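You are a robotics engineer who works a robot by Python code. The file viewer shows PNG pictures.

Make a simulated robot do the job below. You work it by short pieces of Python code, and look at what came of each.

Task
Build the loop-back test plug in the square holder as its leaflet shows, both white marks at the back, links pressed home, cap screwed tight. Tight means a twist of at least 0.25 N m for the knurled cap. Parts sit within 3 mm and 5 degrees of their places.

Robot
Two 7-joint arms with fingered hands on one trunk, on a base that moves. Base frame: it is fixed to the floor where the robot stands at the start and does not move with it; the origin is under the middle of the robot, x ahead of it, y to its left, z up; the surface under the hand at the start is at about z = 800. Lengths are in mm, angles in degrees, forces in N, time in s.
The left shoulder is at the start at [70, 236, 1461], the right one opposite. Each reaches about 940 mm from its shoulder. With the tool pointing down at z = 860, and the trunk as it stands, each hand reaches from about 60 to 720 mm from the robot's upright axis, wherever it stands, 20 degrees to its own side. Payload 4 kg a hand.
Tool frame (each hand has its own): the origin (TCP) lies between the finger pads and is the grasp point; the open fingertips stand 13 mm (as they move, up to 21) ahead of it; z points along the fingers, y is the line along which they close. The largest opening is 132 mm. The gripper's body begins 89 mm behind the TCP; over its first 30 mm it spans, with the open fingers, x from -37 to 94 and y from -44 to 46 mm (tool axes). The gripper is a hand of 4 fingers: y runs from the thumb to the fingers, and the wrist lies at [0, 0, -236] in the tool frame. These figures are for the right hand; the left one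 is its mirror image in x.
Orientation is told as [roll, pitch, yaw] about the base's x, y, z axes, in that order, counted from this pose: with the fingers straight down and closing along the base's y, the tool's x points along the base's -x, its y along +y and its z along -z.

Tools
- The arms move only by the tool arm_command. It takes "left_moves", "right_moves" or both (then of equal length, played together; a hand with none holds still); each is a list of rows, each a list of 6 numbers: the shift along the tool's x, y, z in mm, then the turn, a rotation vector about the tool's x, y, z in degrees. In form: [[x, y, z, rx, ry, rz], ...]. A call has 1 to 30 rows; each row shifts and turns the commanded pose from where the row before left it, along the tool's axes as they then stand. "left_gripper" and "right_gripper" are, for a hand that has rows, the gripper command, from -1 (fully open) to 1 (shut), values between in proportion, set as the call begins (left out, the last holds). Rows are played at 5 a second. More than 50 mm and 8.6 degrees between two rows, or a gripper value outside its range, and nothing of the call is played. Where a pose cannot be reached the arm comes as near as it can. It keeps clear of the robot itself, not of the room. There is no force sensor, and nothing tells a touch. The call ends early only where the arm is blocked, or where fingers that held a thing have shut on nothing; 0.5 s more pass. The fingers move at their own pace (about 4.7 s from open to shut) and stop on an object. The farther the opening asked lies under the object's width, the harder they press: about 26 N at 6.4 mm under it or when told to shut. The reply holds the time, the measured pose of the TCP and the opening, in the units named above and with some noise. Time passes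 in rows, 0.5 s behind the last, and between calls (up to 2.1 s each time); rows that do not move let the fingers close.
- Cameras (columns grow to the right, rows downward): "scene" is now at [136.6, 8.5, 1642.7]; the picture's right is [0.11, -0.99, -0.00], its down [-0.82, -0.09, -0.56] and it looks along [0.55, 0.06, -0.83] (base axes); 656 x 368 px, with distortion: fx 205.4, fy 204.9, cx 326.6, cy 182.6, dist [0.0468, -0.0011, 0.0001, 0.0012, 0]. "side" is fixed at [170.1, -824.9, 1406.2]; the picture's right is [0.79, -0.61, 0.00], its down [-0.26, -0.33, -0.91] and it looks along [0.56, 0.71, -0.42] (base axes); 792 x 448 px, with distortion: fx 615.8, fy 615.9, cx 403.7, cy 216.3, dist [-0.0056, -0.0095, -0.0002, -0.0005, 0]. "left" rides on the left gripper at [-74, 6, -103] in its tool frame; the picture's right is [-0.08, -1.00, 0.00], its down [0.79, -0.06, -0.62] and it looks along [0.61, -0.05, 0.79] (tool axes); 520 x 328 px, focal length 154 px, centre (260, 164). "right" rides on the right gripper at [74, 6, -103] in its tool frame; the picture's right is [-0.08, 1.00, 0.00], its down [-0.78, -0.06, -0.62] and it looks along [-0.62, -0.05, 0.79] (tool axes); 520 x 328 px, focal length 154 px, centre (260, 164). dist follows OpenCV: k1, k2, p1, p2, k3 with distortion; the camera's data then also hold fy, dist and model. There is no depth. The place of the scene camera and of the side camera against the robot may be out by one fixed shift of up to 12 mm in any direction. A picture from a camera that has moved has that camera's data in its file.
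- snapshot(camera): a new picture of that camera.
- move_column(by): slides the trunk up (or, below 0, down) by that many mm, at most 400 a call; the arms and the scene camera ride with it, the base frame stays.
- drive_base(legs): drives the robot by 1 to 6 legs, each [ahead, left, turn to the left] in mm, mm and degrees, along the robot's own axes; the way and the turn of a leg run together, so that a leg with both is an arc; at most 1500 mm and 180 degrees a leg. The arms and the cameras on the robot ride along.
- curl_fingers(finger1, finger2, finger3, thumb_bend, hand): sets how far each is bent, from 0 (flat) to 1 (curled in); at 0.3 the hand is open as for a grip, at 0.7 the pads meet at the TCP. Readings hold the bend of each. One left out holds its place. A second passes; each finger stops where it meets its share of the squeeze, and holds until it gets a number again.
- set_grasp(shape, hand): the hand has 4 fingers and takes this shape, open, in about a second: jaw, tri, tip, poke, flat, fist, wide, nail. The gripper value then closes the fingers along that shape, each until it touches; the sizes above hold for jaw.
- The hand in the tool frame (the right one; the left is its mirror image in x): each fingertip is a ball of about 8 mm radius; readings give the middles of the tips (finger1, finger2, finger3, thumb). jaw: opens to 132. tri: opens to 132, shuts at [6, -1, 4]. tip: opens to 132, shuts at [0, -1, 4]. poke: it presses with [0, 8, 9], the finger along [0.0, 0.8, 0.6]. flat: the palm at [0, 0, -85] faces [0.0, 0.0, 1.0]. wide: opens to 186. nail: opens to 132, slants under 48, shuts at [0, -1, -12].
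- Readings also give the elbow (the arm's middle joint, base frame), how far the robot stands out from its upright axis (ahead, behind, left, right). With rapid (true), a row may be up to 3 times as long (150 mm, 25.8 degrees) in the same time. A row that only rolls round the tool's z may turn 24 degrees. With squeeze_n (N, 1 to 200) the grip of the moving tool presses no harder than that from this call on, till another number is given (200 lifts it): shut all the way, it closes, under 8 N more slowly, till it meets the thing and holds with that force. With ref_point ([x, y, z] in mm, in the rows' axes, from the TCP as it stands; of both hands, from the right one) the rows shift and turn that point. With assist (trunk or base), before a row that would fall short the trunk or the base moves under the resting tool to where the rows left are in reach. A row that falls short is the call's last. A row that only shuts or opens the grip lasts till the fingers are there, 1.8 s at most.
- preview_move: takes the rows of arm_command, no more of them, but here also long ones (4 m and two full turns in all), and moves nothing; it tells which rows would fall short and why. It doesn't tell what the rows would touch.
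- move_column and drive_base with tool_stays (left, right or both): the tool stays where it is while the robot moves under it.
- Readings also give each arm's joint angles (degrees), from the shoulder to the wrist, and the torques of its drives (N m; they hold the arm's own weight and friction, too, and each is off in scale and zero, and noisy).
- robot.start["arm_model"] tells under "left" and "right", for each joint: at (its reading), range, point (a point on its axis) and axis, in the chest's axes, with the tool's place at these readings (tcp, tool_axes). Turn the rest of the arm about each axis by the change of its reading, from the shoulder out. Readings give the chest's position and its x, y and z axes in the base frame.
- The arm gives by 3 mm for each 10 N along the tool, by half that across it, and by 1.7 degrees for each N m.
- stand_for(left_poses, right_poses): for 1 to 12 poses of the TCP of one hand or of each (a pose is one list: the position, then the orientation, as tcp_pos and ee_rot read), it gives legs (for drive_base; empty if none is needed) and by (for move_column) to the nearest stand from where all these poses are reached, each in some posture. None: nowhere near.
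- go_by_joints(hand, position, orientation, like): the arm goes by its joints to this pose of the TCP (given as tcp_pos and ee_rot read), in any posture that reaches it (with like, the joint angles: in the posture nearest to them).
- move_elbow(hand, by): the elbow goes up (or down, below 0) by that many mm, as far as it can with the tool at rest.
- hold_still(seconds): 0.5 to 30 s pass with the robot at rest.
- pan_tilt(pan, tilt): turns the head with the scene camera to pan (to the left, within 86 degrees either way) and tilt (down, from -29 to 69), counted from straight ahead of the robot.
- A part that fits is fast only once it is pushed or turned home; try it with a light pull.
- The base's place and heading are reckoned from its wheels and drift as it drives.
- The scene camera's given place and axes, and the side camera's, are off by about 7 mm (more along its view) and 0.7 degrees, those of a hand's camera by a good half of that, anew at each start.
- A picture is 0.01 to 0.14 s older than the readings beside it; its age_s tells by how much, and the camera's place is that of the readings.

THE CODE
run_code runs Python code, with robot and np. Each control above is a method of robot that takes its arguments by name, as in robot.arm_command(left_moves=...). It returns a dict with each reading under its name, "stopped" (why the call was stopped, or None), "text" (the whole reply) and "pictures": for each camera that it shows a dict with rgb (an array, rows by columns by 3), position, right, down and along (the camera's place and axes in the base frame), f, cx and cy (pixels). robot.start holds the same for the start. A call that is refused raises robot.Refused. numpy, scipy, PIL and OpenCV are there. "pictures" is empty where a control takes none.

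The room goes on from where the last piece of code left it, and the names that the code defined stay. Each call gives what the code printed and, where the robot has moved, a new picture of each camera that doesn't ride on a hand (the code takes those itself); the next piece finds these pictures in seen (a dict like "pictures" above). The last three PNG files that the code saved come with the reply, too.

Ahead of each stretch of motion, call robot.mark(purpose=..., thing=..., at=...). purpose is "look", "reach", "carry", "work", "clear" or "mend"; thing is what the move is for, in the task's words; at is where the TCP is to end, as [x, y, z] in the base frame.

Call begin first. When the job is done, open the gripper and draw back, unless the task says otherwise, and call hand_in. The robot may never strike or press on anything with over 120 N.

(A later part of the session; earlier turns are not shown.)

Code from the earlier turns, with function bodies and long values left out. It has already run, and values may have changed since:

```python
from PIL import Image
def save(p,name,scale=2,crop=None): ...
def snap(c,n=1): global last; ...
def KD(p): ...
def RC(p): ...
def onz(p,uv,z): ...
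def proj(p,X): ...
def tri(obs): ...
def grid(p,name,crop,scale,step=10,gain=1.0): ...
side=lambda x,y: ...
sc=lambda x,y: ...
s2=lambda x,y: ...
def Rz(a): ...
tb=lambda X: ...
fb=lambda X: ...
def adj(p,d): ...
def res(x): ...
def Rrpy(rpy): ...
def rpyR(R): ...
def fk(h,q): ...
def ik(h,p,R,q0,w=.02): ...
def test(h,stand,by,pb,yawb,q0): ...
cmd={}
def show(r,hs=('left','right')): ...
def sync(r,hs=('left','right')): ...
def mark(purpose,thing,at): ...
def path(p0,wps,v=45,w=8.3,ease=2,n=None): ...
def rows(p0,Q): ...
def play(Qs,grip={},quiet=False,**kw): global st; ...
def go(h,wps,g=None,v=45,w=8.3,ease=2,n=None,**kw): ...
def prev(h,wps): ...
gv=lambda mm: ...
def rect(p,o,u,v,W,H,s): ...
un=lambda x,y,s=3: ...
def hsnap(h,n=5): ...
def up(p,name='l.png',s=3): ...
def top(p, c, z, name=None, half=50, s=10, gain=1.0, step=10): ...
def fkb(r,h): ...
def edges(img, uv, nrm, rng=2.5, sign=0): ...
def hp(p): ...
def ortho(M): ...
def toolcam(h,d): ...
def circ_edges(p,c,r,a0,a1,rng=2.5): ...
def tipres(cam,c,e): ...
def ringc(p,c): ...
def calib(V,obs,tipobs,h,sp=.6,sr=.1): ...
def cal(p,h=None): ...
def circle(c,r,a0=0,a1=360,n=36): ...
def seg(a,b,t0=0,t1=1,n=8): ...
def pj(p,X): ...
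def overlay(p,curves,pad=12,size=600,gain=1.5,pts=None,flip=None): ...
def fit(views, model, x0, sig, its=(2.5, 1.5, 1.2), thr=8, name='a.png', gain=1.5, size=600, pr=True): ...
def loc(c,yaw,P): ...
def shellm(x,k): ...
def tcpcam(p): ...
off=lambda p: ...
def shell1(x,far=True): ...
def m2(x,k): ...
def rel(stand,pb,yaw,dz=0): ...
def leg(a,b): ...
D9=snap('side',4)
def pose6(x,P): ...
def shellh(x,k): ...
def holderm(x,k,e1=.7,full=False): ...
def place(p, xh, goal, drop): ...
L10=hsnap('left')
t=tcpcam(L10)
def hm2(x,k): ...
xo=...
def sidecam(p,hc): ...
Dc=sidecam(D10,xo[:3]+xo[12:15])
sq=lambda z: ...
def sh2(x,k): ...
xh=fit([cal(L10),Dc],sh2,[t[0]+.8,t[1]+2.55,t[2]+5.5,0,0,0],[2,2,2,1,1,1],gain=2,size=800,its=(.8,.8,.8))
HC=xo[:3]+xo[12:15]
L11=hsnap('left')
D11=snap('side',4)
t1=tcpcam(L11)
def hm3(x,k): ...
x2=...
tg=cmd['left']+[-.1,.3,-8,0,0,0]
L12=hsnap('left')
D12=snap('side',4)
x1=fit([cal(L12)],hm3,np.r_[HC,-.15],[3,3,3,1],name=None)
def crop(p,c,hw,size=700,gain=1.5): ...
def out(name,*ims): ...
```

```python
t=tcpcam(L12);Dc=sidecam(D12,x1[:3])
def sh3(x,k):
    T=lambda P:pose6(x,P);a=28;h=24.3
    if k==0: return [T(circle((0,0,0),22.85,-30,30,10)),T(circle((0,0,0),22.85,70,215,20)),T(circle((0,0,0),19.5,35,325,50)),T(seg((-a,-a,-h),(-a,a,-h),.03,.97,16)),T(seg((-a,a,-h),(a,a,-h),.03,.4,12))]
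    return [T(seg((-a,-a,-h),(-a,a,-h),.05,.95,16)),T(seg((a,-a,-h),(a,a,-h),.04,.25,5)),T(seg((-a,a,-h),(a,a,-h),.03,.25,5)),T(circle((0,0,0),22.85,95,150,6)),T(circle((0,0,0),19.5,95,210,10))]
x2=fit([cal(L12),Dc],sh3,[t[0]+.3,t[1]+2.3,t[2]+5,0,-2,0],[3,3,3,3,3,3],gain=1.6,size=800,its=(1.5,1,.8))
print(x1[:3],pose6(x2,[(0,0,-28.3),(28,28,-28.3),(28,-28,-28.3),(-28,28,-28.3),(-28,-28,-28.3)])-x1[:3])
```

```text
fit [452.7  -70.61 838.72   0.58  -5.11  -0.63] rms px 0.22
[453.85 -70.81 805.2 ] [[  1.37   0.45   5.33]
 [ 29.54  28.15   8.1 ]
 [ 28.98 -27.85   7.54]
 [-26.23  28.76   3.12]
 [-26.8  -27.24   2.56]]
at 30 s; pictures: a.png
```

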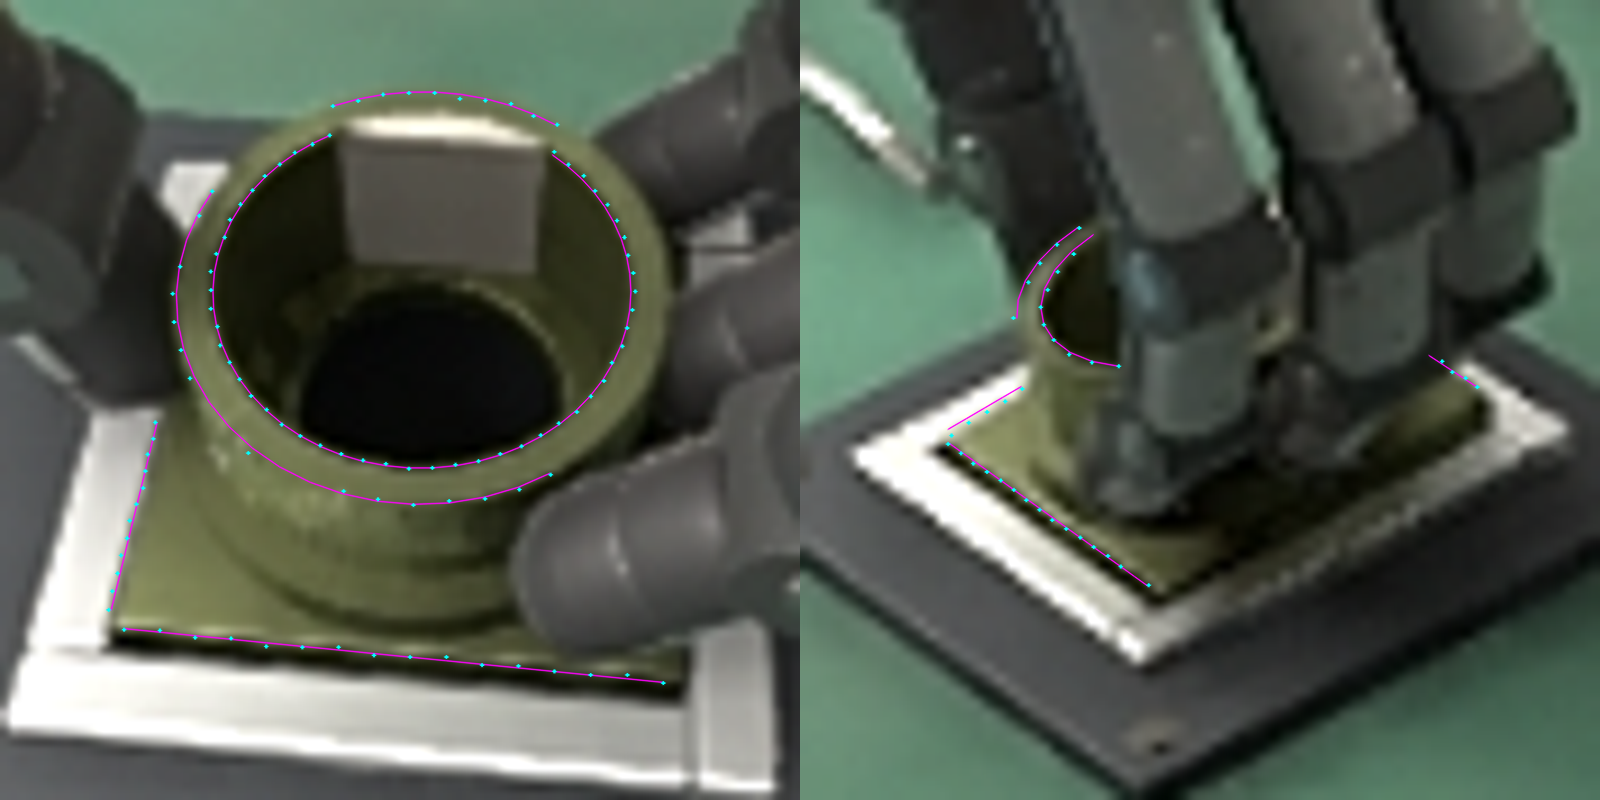

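```python
mark('mend','shell of the plug',(454,-73.1,828.5))
Q=np.array([[454.0,-72.9,832.6,.95,0,180.1],[452.2,-73.1,832.8,.9,.3,180.2],[452.4,-73.1,831.8,.8,1.5,180.3],[453.1,-73.1,830.3,.8,3,180.3],[453.9,-73.1,828.8,.8,4,180.3]])
play({'left':Q})
L13=hsnap('left');D13=snap('side',4);print(off(L13))
x1=fit([cal(L13)],hm3,np.r_[x1[:3],-.15],[3,3,3,1],name=None)
t=tcpcam(L13);Dc=sidecam(D13,x1[:3])
x2=fit([cal(L13),Dc],sh3,[t[0]+.3,t[1]+3,t[2]+5,0,0,0],[3,3,3,3,3,3],gain=1.6,size=800,its=(1.5,1,.8))
print(x1[:3],pose6(x2,[(0,0,-28.3),(28,28,-28.3),(28,-28,-28.3),(-28,28,-28.3),(-28,-28,-28.3)])-x1[:3])
out('b.png',crop(cal(L13),HC+[0,0,15],55,800),crop(Dc,HC+[0,0,15],45,800))
```

```text
t 31.3 stopped: None base [202.5, -208.4, 15.5] chest [208.7, -208.8, 1412.2]
left tcp(bench) [452.8  -72.94 832.6 ] [   1.1    4.  -179.4] cmd [453.9 -73.1 828.8   0.8   4.  180.3] gap 34.8 
   q [68.4, 33.6, -124.0, 116.8, -51.1, -39.4, 71.4] tau [10.69, 2.16, 3.08, 1.06, 0.56, -0.25, 0.01] elbow [ 480.  184. 1284.] 
   tips [[-23.4, 16.1, 5.1], [0.1, 25.8, 4.8], [22.8, 18.3, 6.4], [-0.3, -31.1, 3.0]] [0.66, 0.59, 0.64, 0.56]
[-2.37 -0.31  3.4   0.29  0.05  0.1 ]
fit [453.97 -69.73 804.14  -0.11] rms px 0.17
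fit [451.85 -69.92 836.74   1.32  -0.05   0.41] rms px 0.27
[453.97 -69.73 804.14] [[ -2.1    0.46   4.31]
 [ 25.69  28.66   4.97]
 [ 26.1  -27.33   3.69]
 [-30.31  28.25   4.93]
 [-29.9  -27.73   3.64]]
at 31 s; pictures: scene, side, a.png, b.png
```

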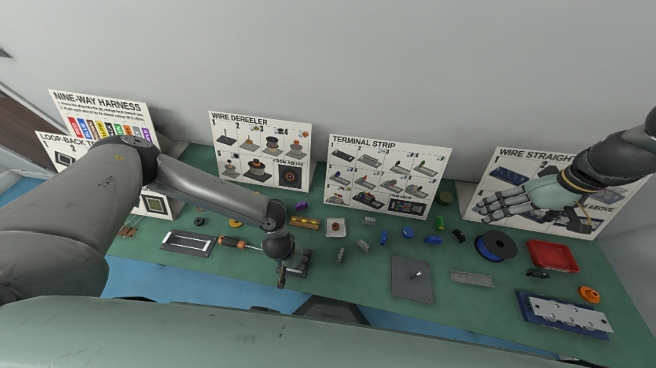

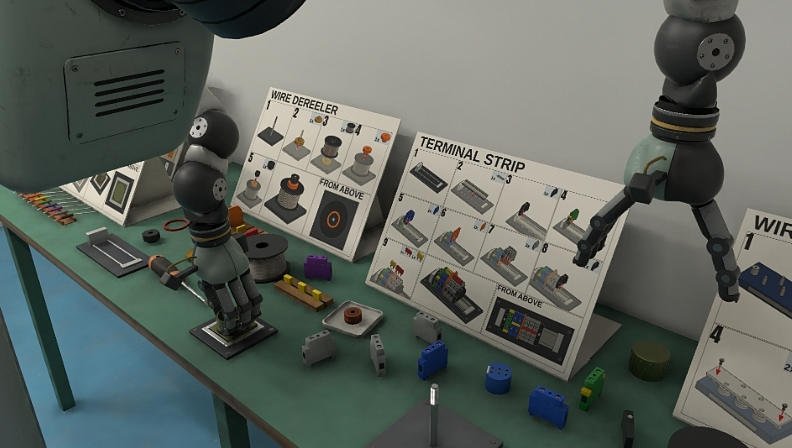

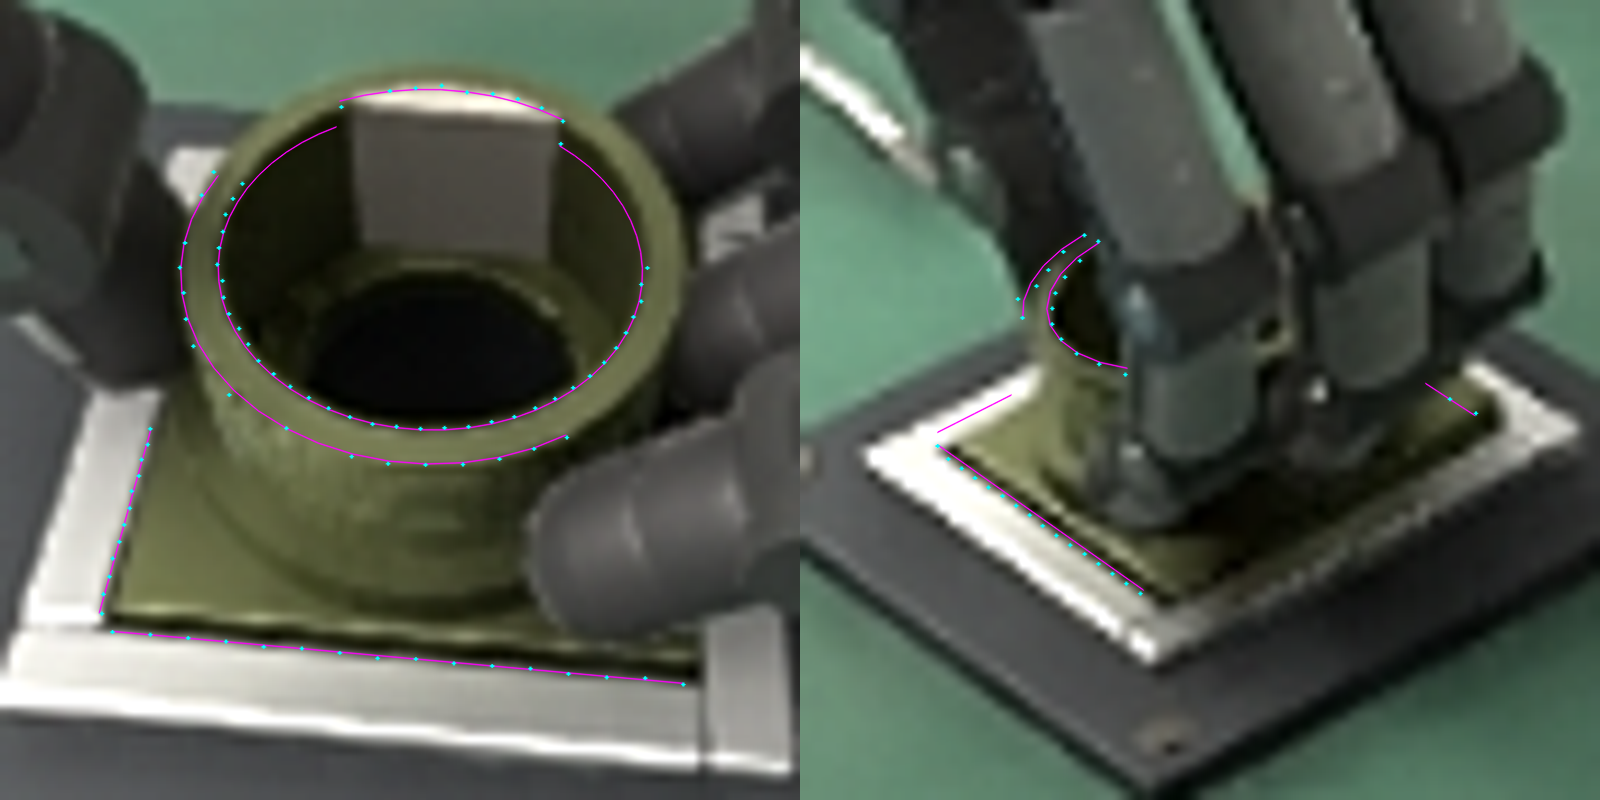

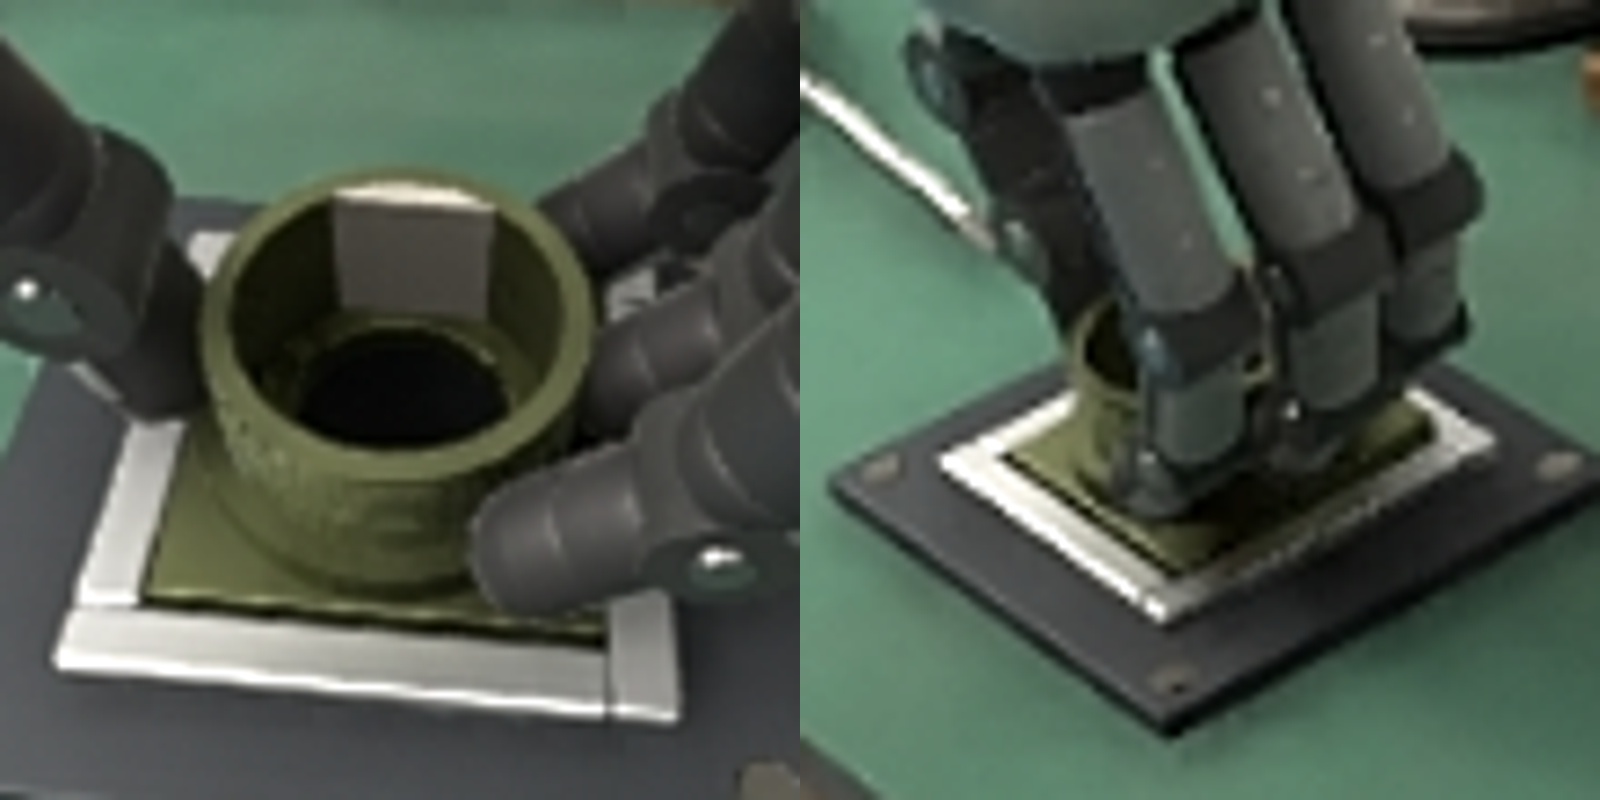

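```python
a=[grid(D,None,(198,305,268,352),13,10,1.3) for D in (D9,D11,D12,D13)]
Image.fromarray(np.vstack([np.hstack(a[:2]),np.hstack(a[2:])])).save('b.png')
x2=fit([cal(L13),Dc],sh3,[t[0]+1.6,t[1]+3.1,t[2]+5,0,-3,0],[3,3,3,3,3,3],gain=1.6,size=800,its=(1,1,.8))
print(x1[:3],pose6(x2,[(0,0,-28.3),(28,28,-28.3),(28,-28,-28.3),(-28,28,-28.3),(-28,-28,-28.3)])-x1[:3])
```

```text
fit [452.15 -70.14 837.89  -0.16  -5.18  -0.25] rms px 0.18
[453.97 -69.73 804.14] [[  0.72  -0.5    5.57]
 [ 28.74  27.38   8.02]
 [ 28.48 -28.62   8.17]
 [-27.03  27.63   2.96]
 [-27.29 -28.37   3.12]]
at 31 s; pictures: b.png, a.png
```

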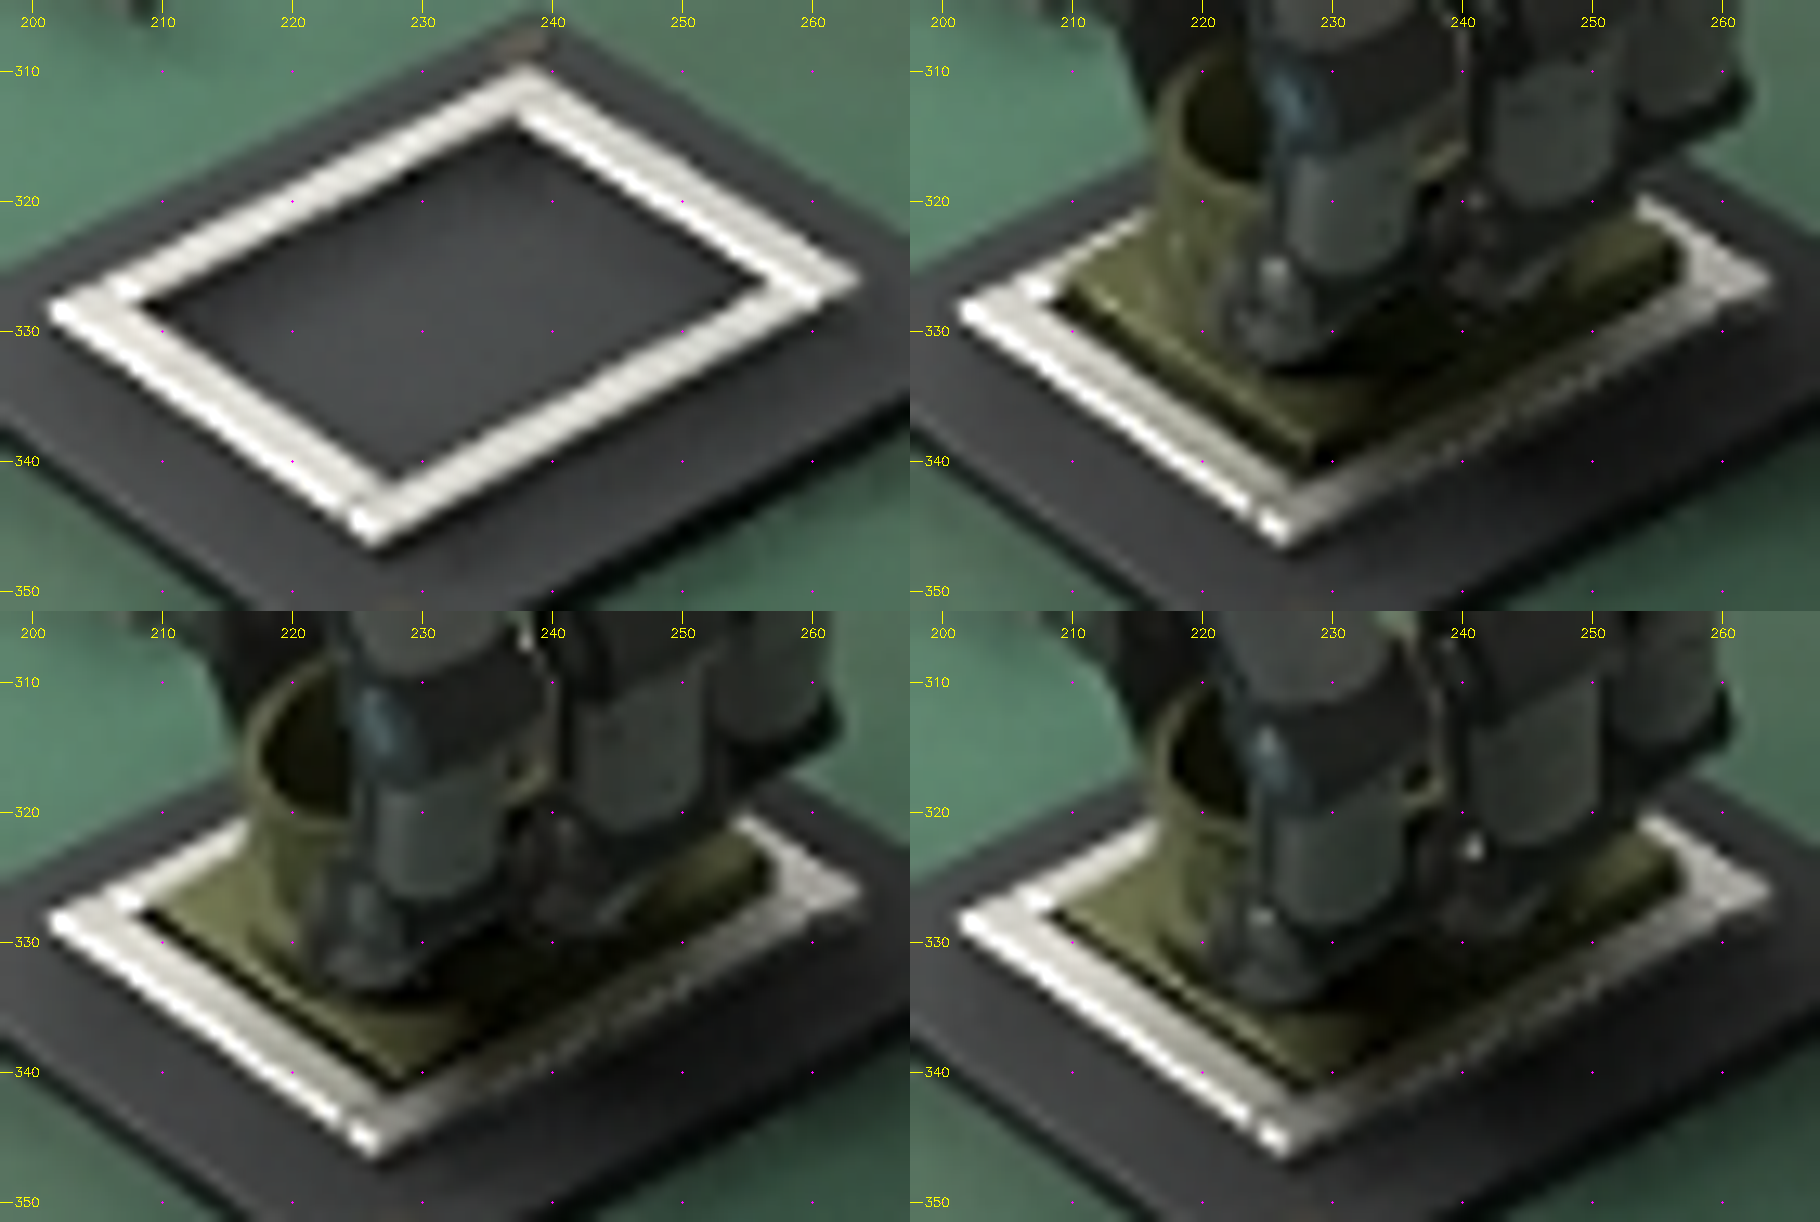

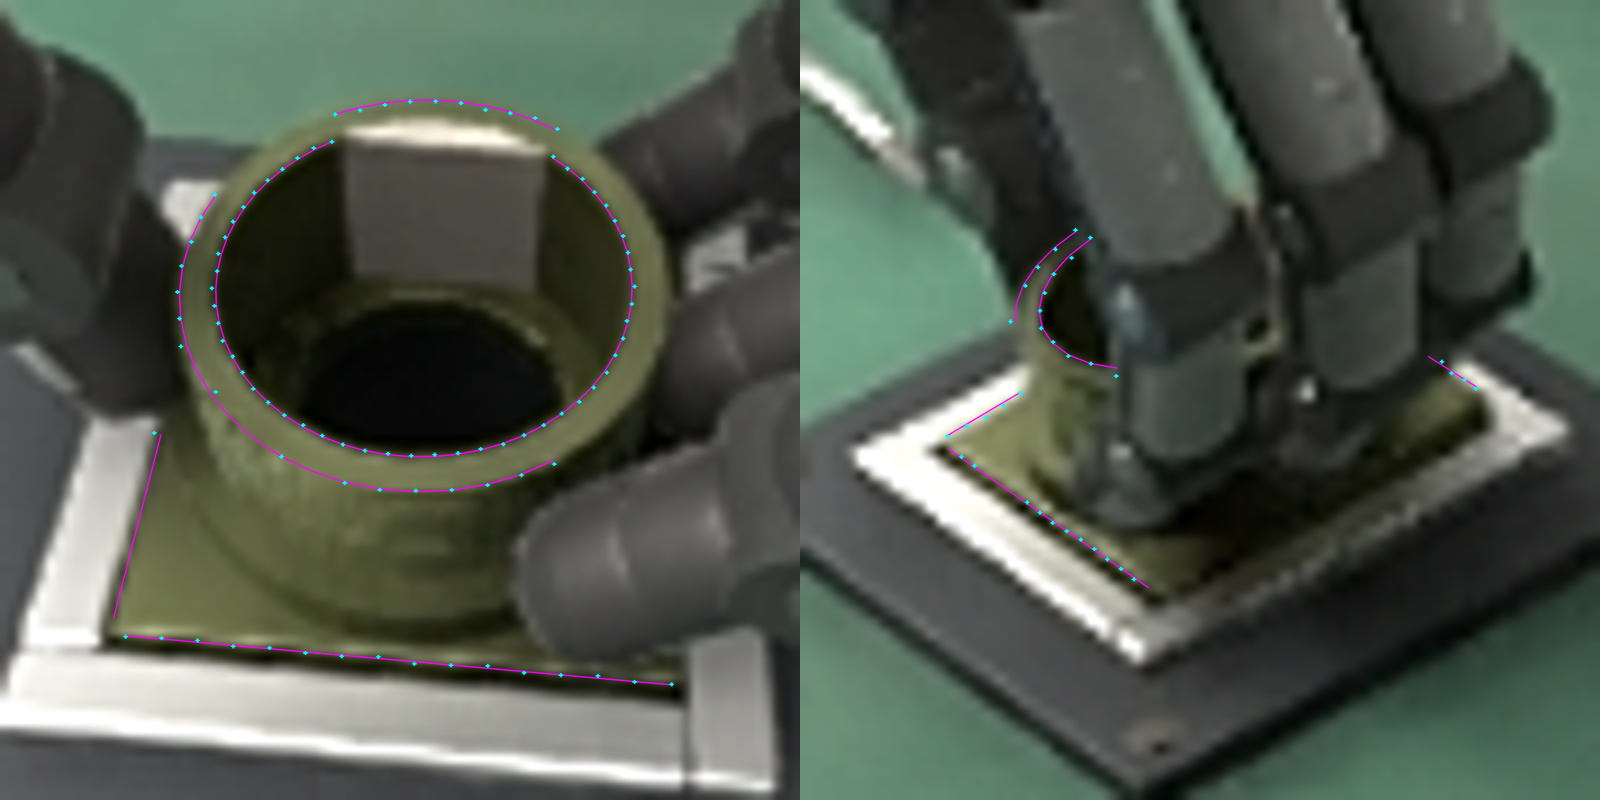

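```python
Q=np.array([[453.2,-73.1,832.6,.8,4,180.3],[452.5,-73.1,835.2,.8,4,180.3]])
play({'left':Q})
def look_shell(g):
    global x1,x2,t,Dc,Ln,Dn
    Ln=hsnap('left');Dn=snap('side',4);print(off(Ln))
    x1=fit([cal(Ln)],hm3,np.r_[x1[:3],-.15],[3,3,3,1],name=None)
    t=tcpcam(Ln);Dc=sidecam(Dn,x1[:3])
    xa=fit([cal(Ln)],lambda x,k:[sh3(x,0)[2]],[t[0]+.6,t[1]+3.2,t[2]+5.5,0,g,0],[3,3,3,.1,3,.1],name=None,its=(2,1.5,1))
    x2=fit([cal(Ln),Dc],sh3,xa,[3,3,3,3,3,3],gain=1.6,size=800,its=(1,1,.8))
    print('tcp-holder',t[:3]-x1[:3]);print(pose6(x2,[(0,0,-28.3),(28,28,-28.3),(28,-28,-28.3),(-28,28,-28.3),(-28,-28,-28.3)])-x1[:3])
    out('b.png',crop(cal(Ln),HC+[0,0,15],55,800),crop(Dc,HC+[0,0,10],35,800))
look_shell(-4)
```

```text
t 32.2 stopped: None base [202.5, -208.5, 15.5] chest [210.0, -208.3, 1412.7]
left tcp(bench) [453.25 -72.72 834.2 ] [   0.8    4.  -179.4] cmd [452.5 -73.1 835.2   0.8   4.  180.3] gap 34.0 
   q [68.5, 33.6, -123.8, 117.3, -52.0, -39.6, 72.2] tau [12.45, 1.77, 4.09, 3.42, -0.05, -0.06, 0.05] elbow [ 476.  184. 1284.] 
   tips [[-21.8, 16.2, 5.1], [-0.3, 27.4, 4.9], [23.5, 18.7, 5.9], [0.0, -31.9, 4.4]] [0.65, 0.59, 0.63, 0.56]
[-2.34 -1.44 -0.46  0.07 -0.07  0.23]
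fit [452.57 -71.45 805.09  -0.1 ] rms px 0.17
fit [450.89 -72.09 840.04   0.04  -4.27   0.  ] rms px 0.13
fit [451.01 -72.11 839.78   1.44  -3.9    0.18] rms px 0.22
tcp-holder [-2.4  -3.09 29.66]
[[  0.36   0.06   6.46]
 [ 28.16  28.14   9.07]
 [ 28.43 -27.85   7.67]
 [-27.71  27.96   5.26]
 [-27.44 -28.02   3.85]]
at 32 s; pictures: scene, side, a.png, b.png
```

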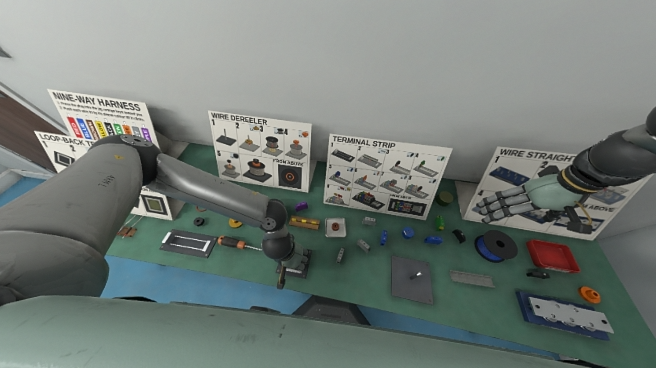

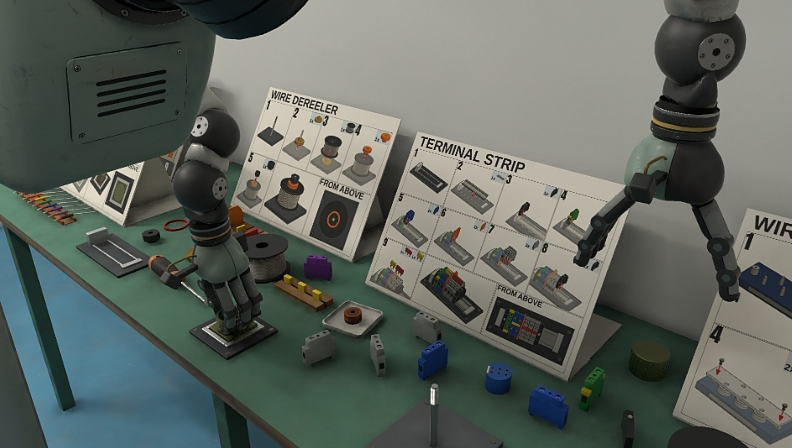

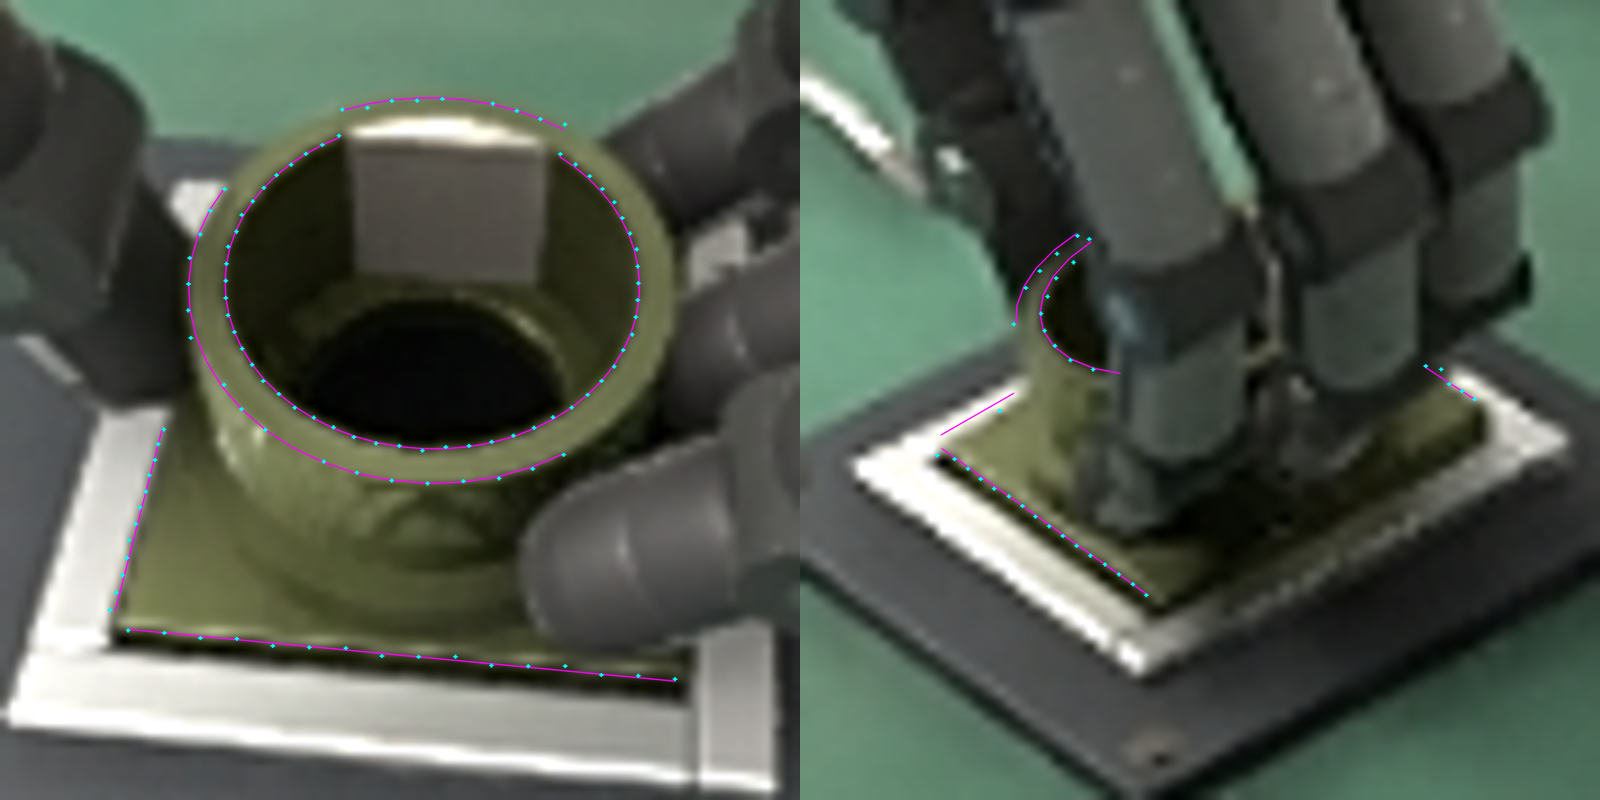

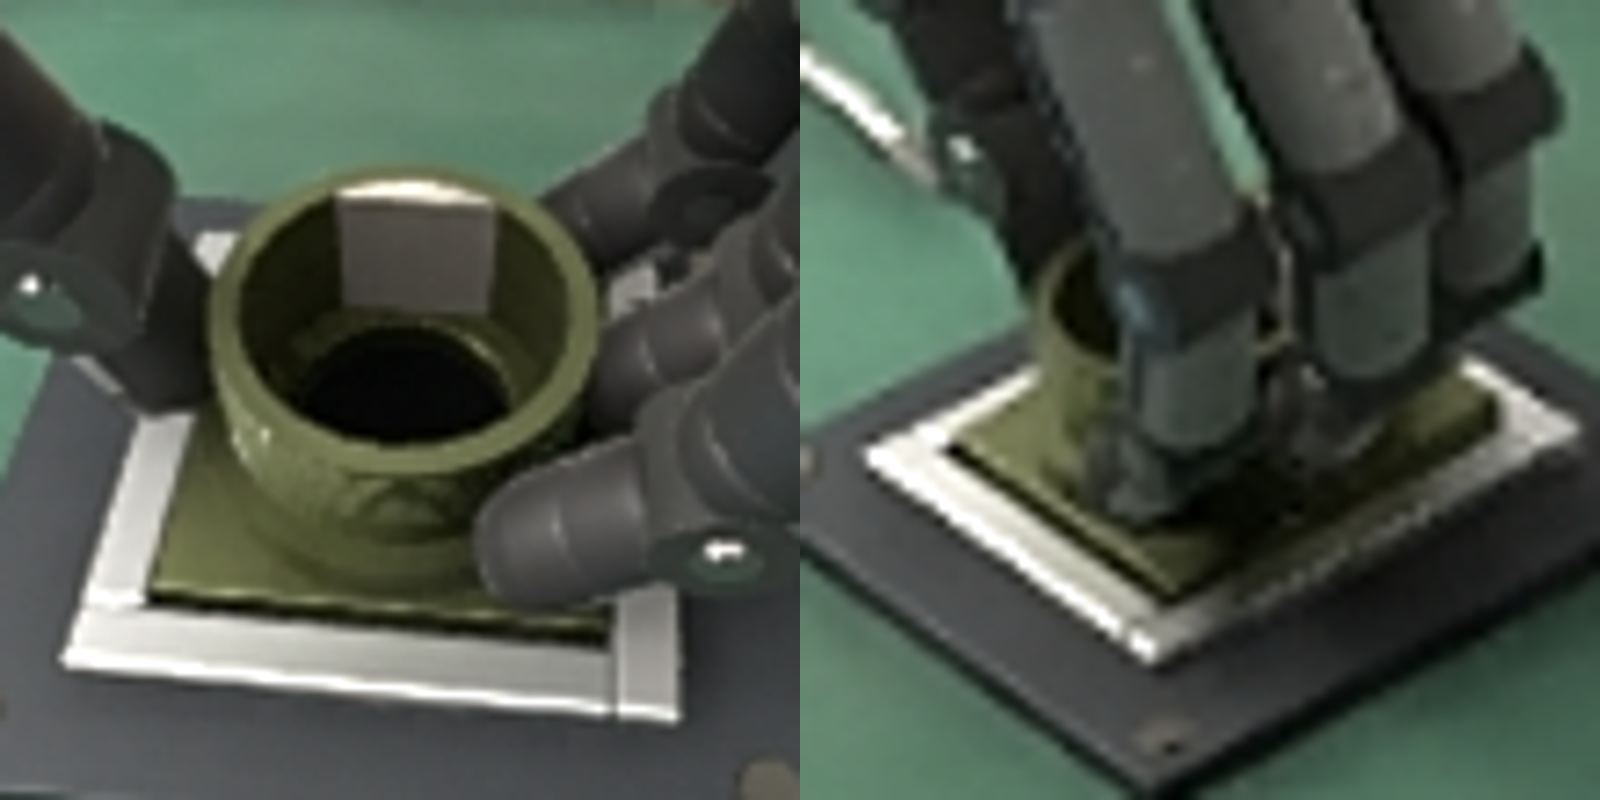

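```python
Q=np.array([[451.4,-73.0,835.0,.8,4,180.3],[450.5,-72.9,834.6,.8,4,180.3],[450.5,-72.9,833.4,.8,4,180.3],[450.8,-72.9,831.8,.8,4,180.3],[451.5,-72.9,830.2,.8,4,180.3]])
play({'left':Q})
look_shell(-2)
```

```text
t 33.7 stopped: None base [202.5, -208.4, 15.5] chest [210.0, -208.3, 1412.9]
left tcp(bench) [452.17 -73.02 831.  ] [   1.     3.9 -179.5] cmd [451.5 -72.9 830.2   0.8   4.  180.3] gap 34.9 
   q [68.1, 33.6, -123.9, 116.8, -51.3, -39.6, 71.4] tau [11.33, 2.52, 3.41, 3.95, 0.13, 0.51, -0.04] elbow [ 477.  186. 1284.] 
   tips [[-23.2, 14.7, 5.1], [-0.3, 26.1, 4.7], [23.5, 18.7, 5.9], [0.0, -32.8, 3.2]] [0.66, 0.59, 0.63, 0.56]
[-1.91  0.16 -0.31  0.15 -0.1   0.16]
fit [453.09 -69.44 803.32  -0.06] rms px 0.19
fit [451.04 -69.68 835.99   0.    -1.56  -0.  ] rms px 0.09
fit [450.13 -69.81 836.84   0.75  -0.21   0.06] rms px 0.25
tcp-holder [-3.5  -3.3  26.57]
[[ -2.86   0.     5.22]
 [ 25.11  28.03   5.69]
 [ 25.17 -27.96   4.96]
 [-30.89  27.97   5.49]
 [-30.83 -28.02   4.76]]
at 34 s; pictures: scene, side, a.png, b.png
```

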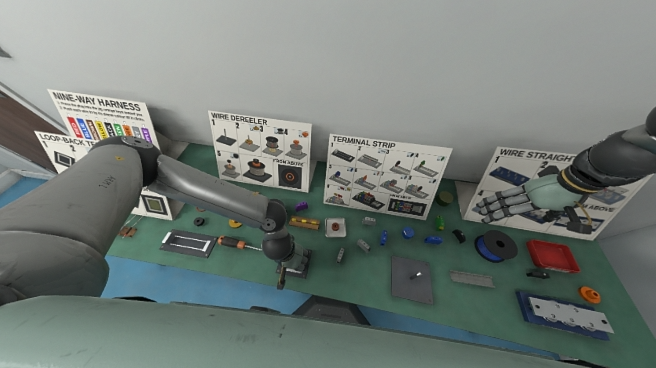

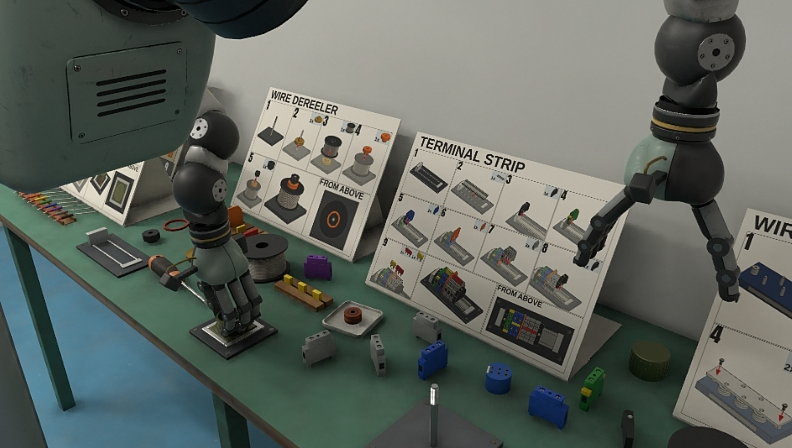

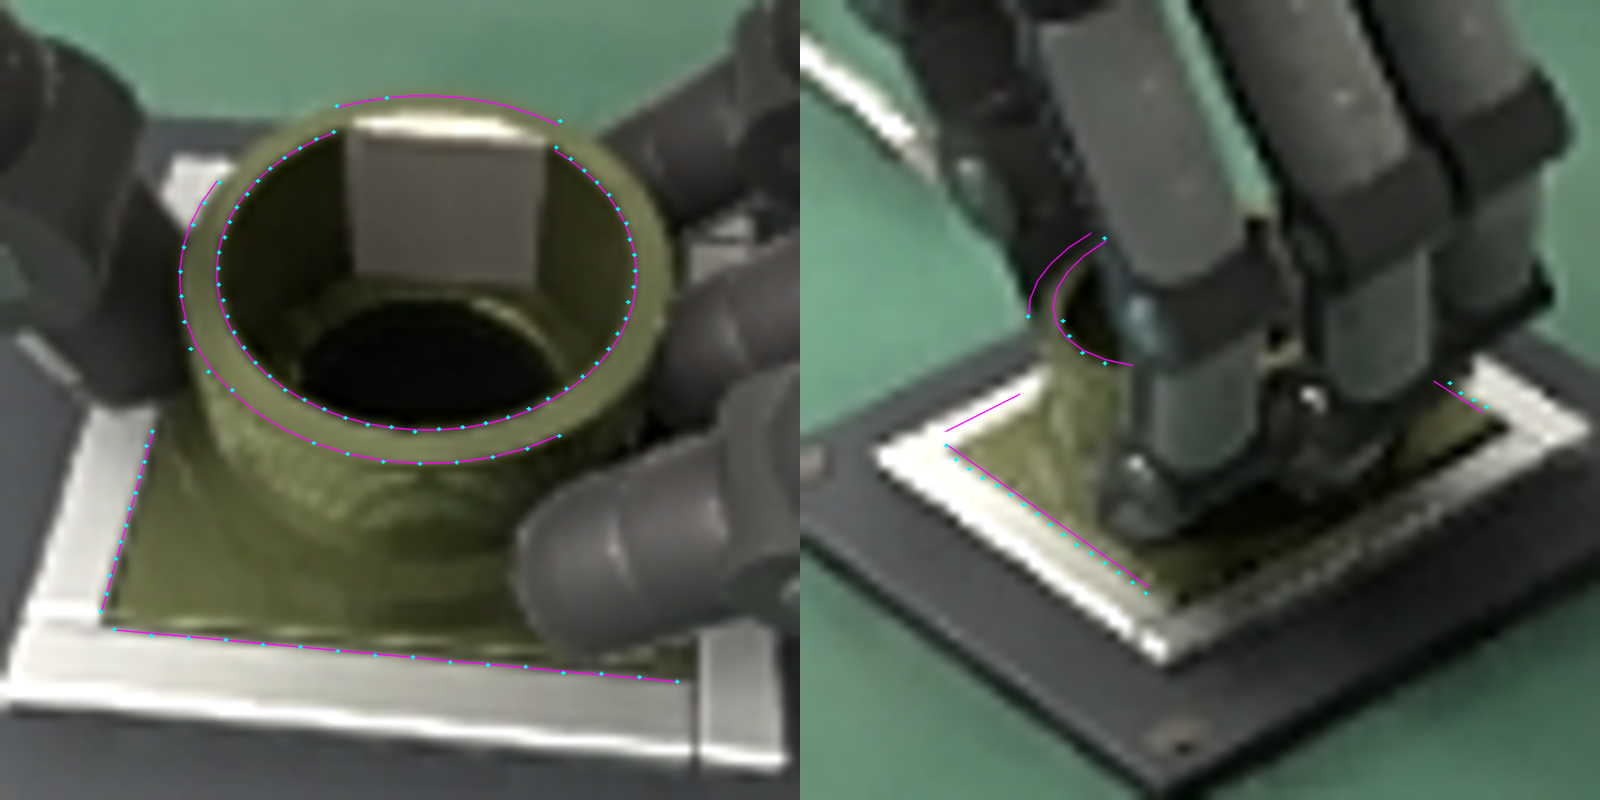

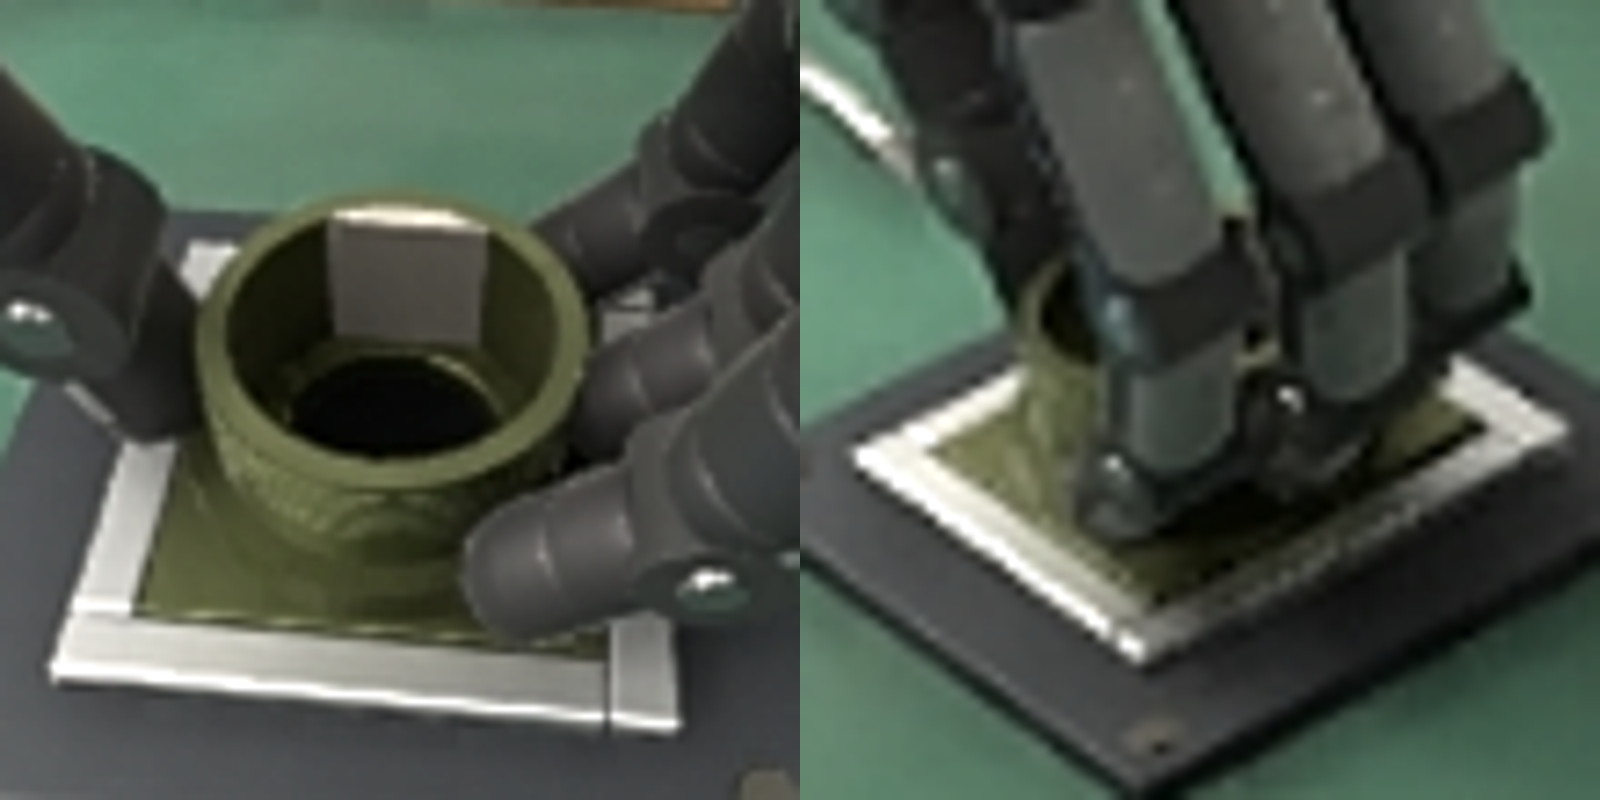

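```python
L14,D14=Ln,Dn
mark('clear','shell of the plug',(480,140,915))
c=cmd['left'].copy();c1=c+[1.2,0,.5,0,0,0]
Q=np.r_[[c1]*3,path(c1,[[454,-73,885,0,0,180]],v=25,ease=1)]
play({'left':Q},{'left':gv(64)})
L15=hsnap('left',6)
go('left',[(480,140,915,180)],v=48,ease=1)
L16=hsnap('left',6);D16=snap('side',8);S16=snap('scene',3)
print(off(L15),off(L16))
Dc=sidecam(D16,HC)
out('a.png',crop(cal(L15),HC+[0,0,15],45,640),crop(cal(L16),HC+[0,0,15],45,640),crop(Dc,HC+[0,0,15],40,640))
up(L16)
```

```text
t 35.6 stopped: None base [202.5, -208.5, 15.5] chest [210.0, -208.4, 1412.8]
left tcp(bench) [452.29 -72.43 884.9 ] [  -0.2    0.  -180. ] cmd [454. -73. 885.   0.   0. 180.] gap 64.4 
   q [74.2, 33.7, -119.7, 122.8, -63.0, -31.5, 80.7] tau [12.78, 2.88, 3.99, 3.39, 0.06, -0.1, -0.04] elbow [ 490.  186. 1313.] 
   tips [[-23.1, 40.2, 5.5], [0.2, 39.7, 5.7], [22.5, 39.3, 4.6], [-0.5, -42.6, 3.6]] [0.51, 0.51, 0.51, 0.5]
t 37.4 stopped: None base [202.5, -208.5, 15.5] chest [209.7, -207.5, 1411.2]
left tcp(bench) [480.39 141.84 914.8 ] [  -0.1    0.  -180. ] cmd [480. 140. 915.   0.   0. 180.] gap 64.1 
   q [83.1, 71.6, -120.9, 119.7, -57.1, -19.7, 38.6] tau [9.68, 3.72, 4.57, 2.21, -0.02, -0.11, 0.0] elbow [ 324.  325. 1381.] 
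   tips [[-23.1, 40.2, 5.5], [0.2, 39.7, 5.7], [22.5, 39.3, 4.6], [0.2, -41.8, 3.1]] [0.51, 0.51, 0.51, 0.51]
[-2.56 -0.36  0.15 -0.1  -0.2   0.  ] [-0.89  0.98 -0.2  -0.07 -0.01 -0.03]
at 37 s; pictures: scene, side, a.png, l.png
```

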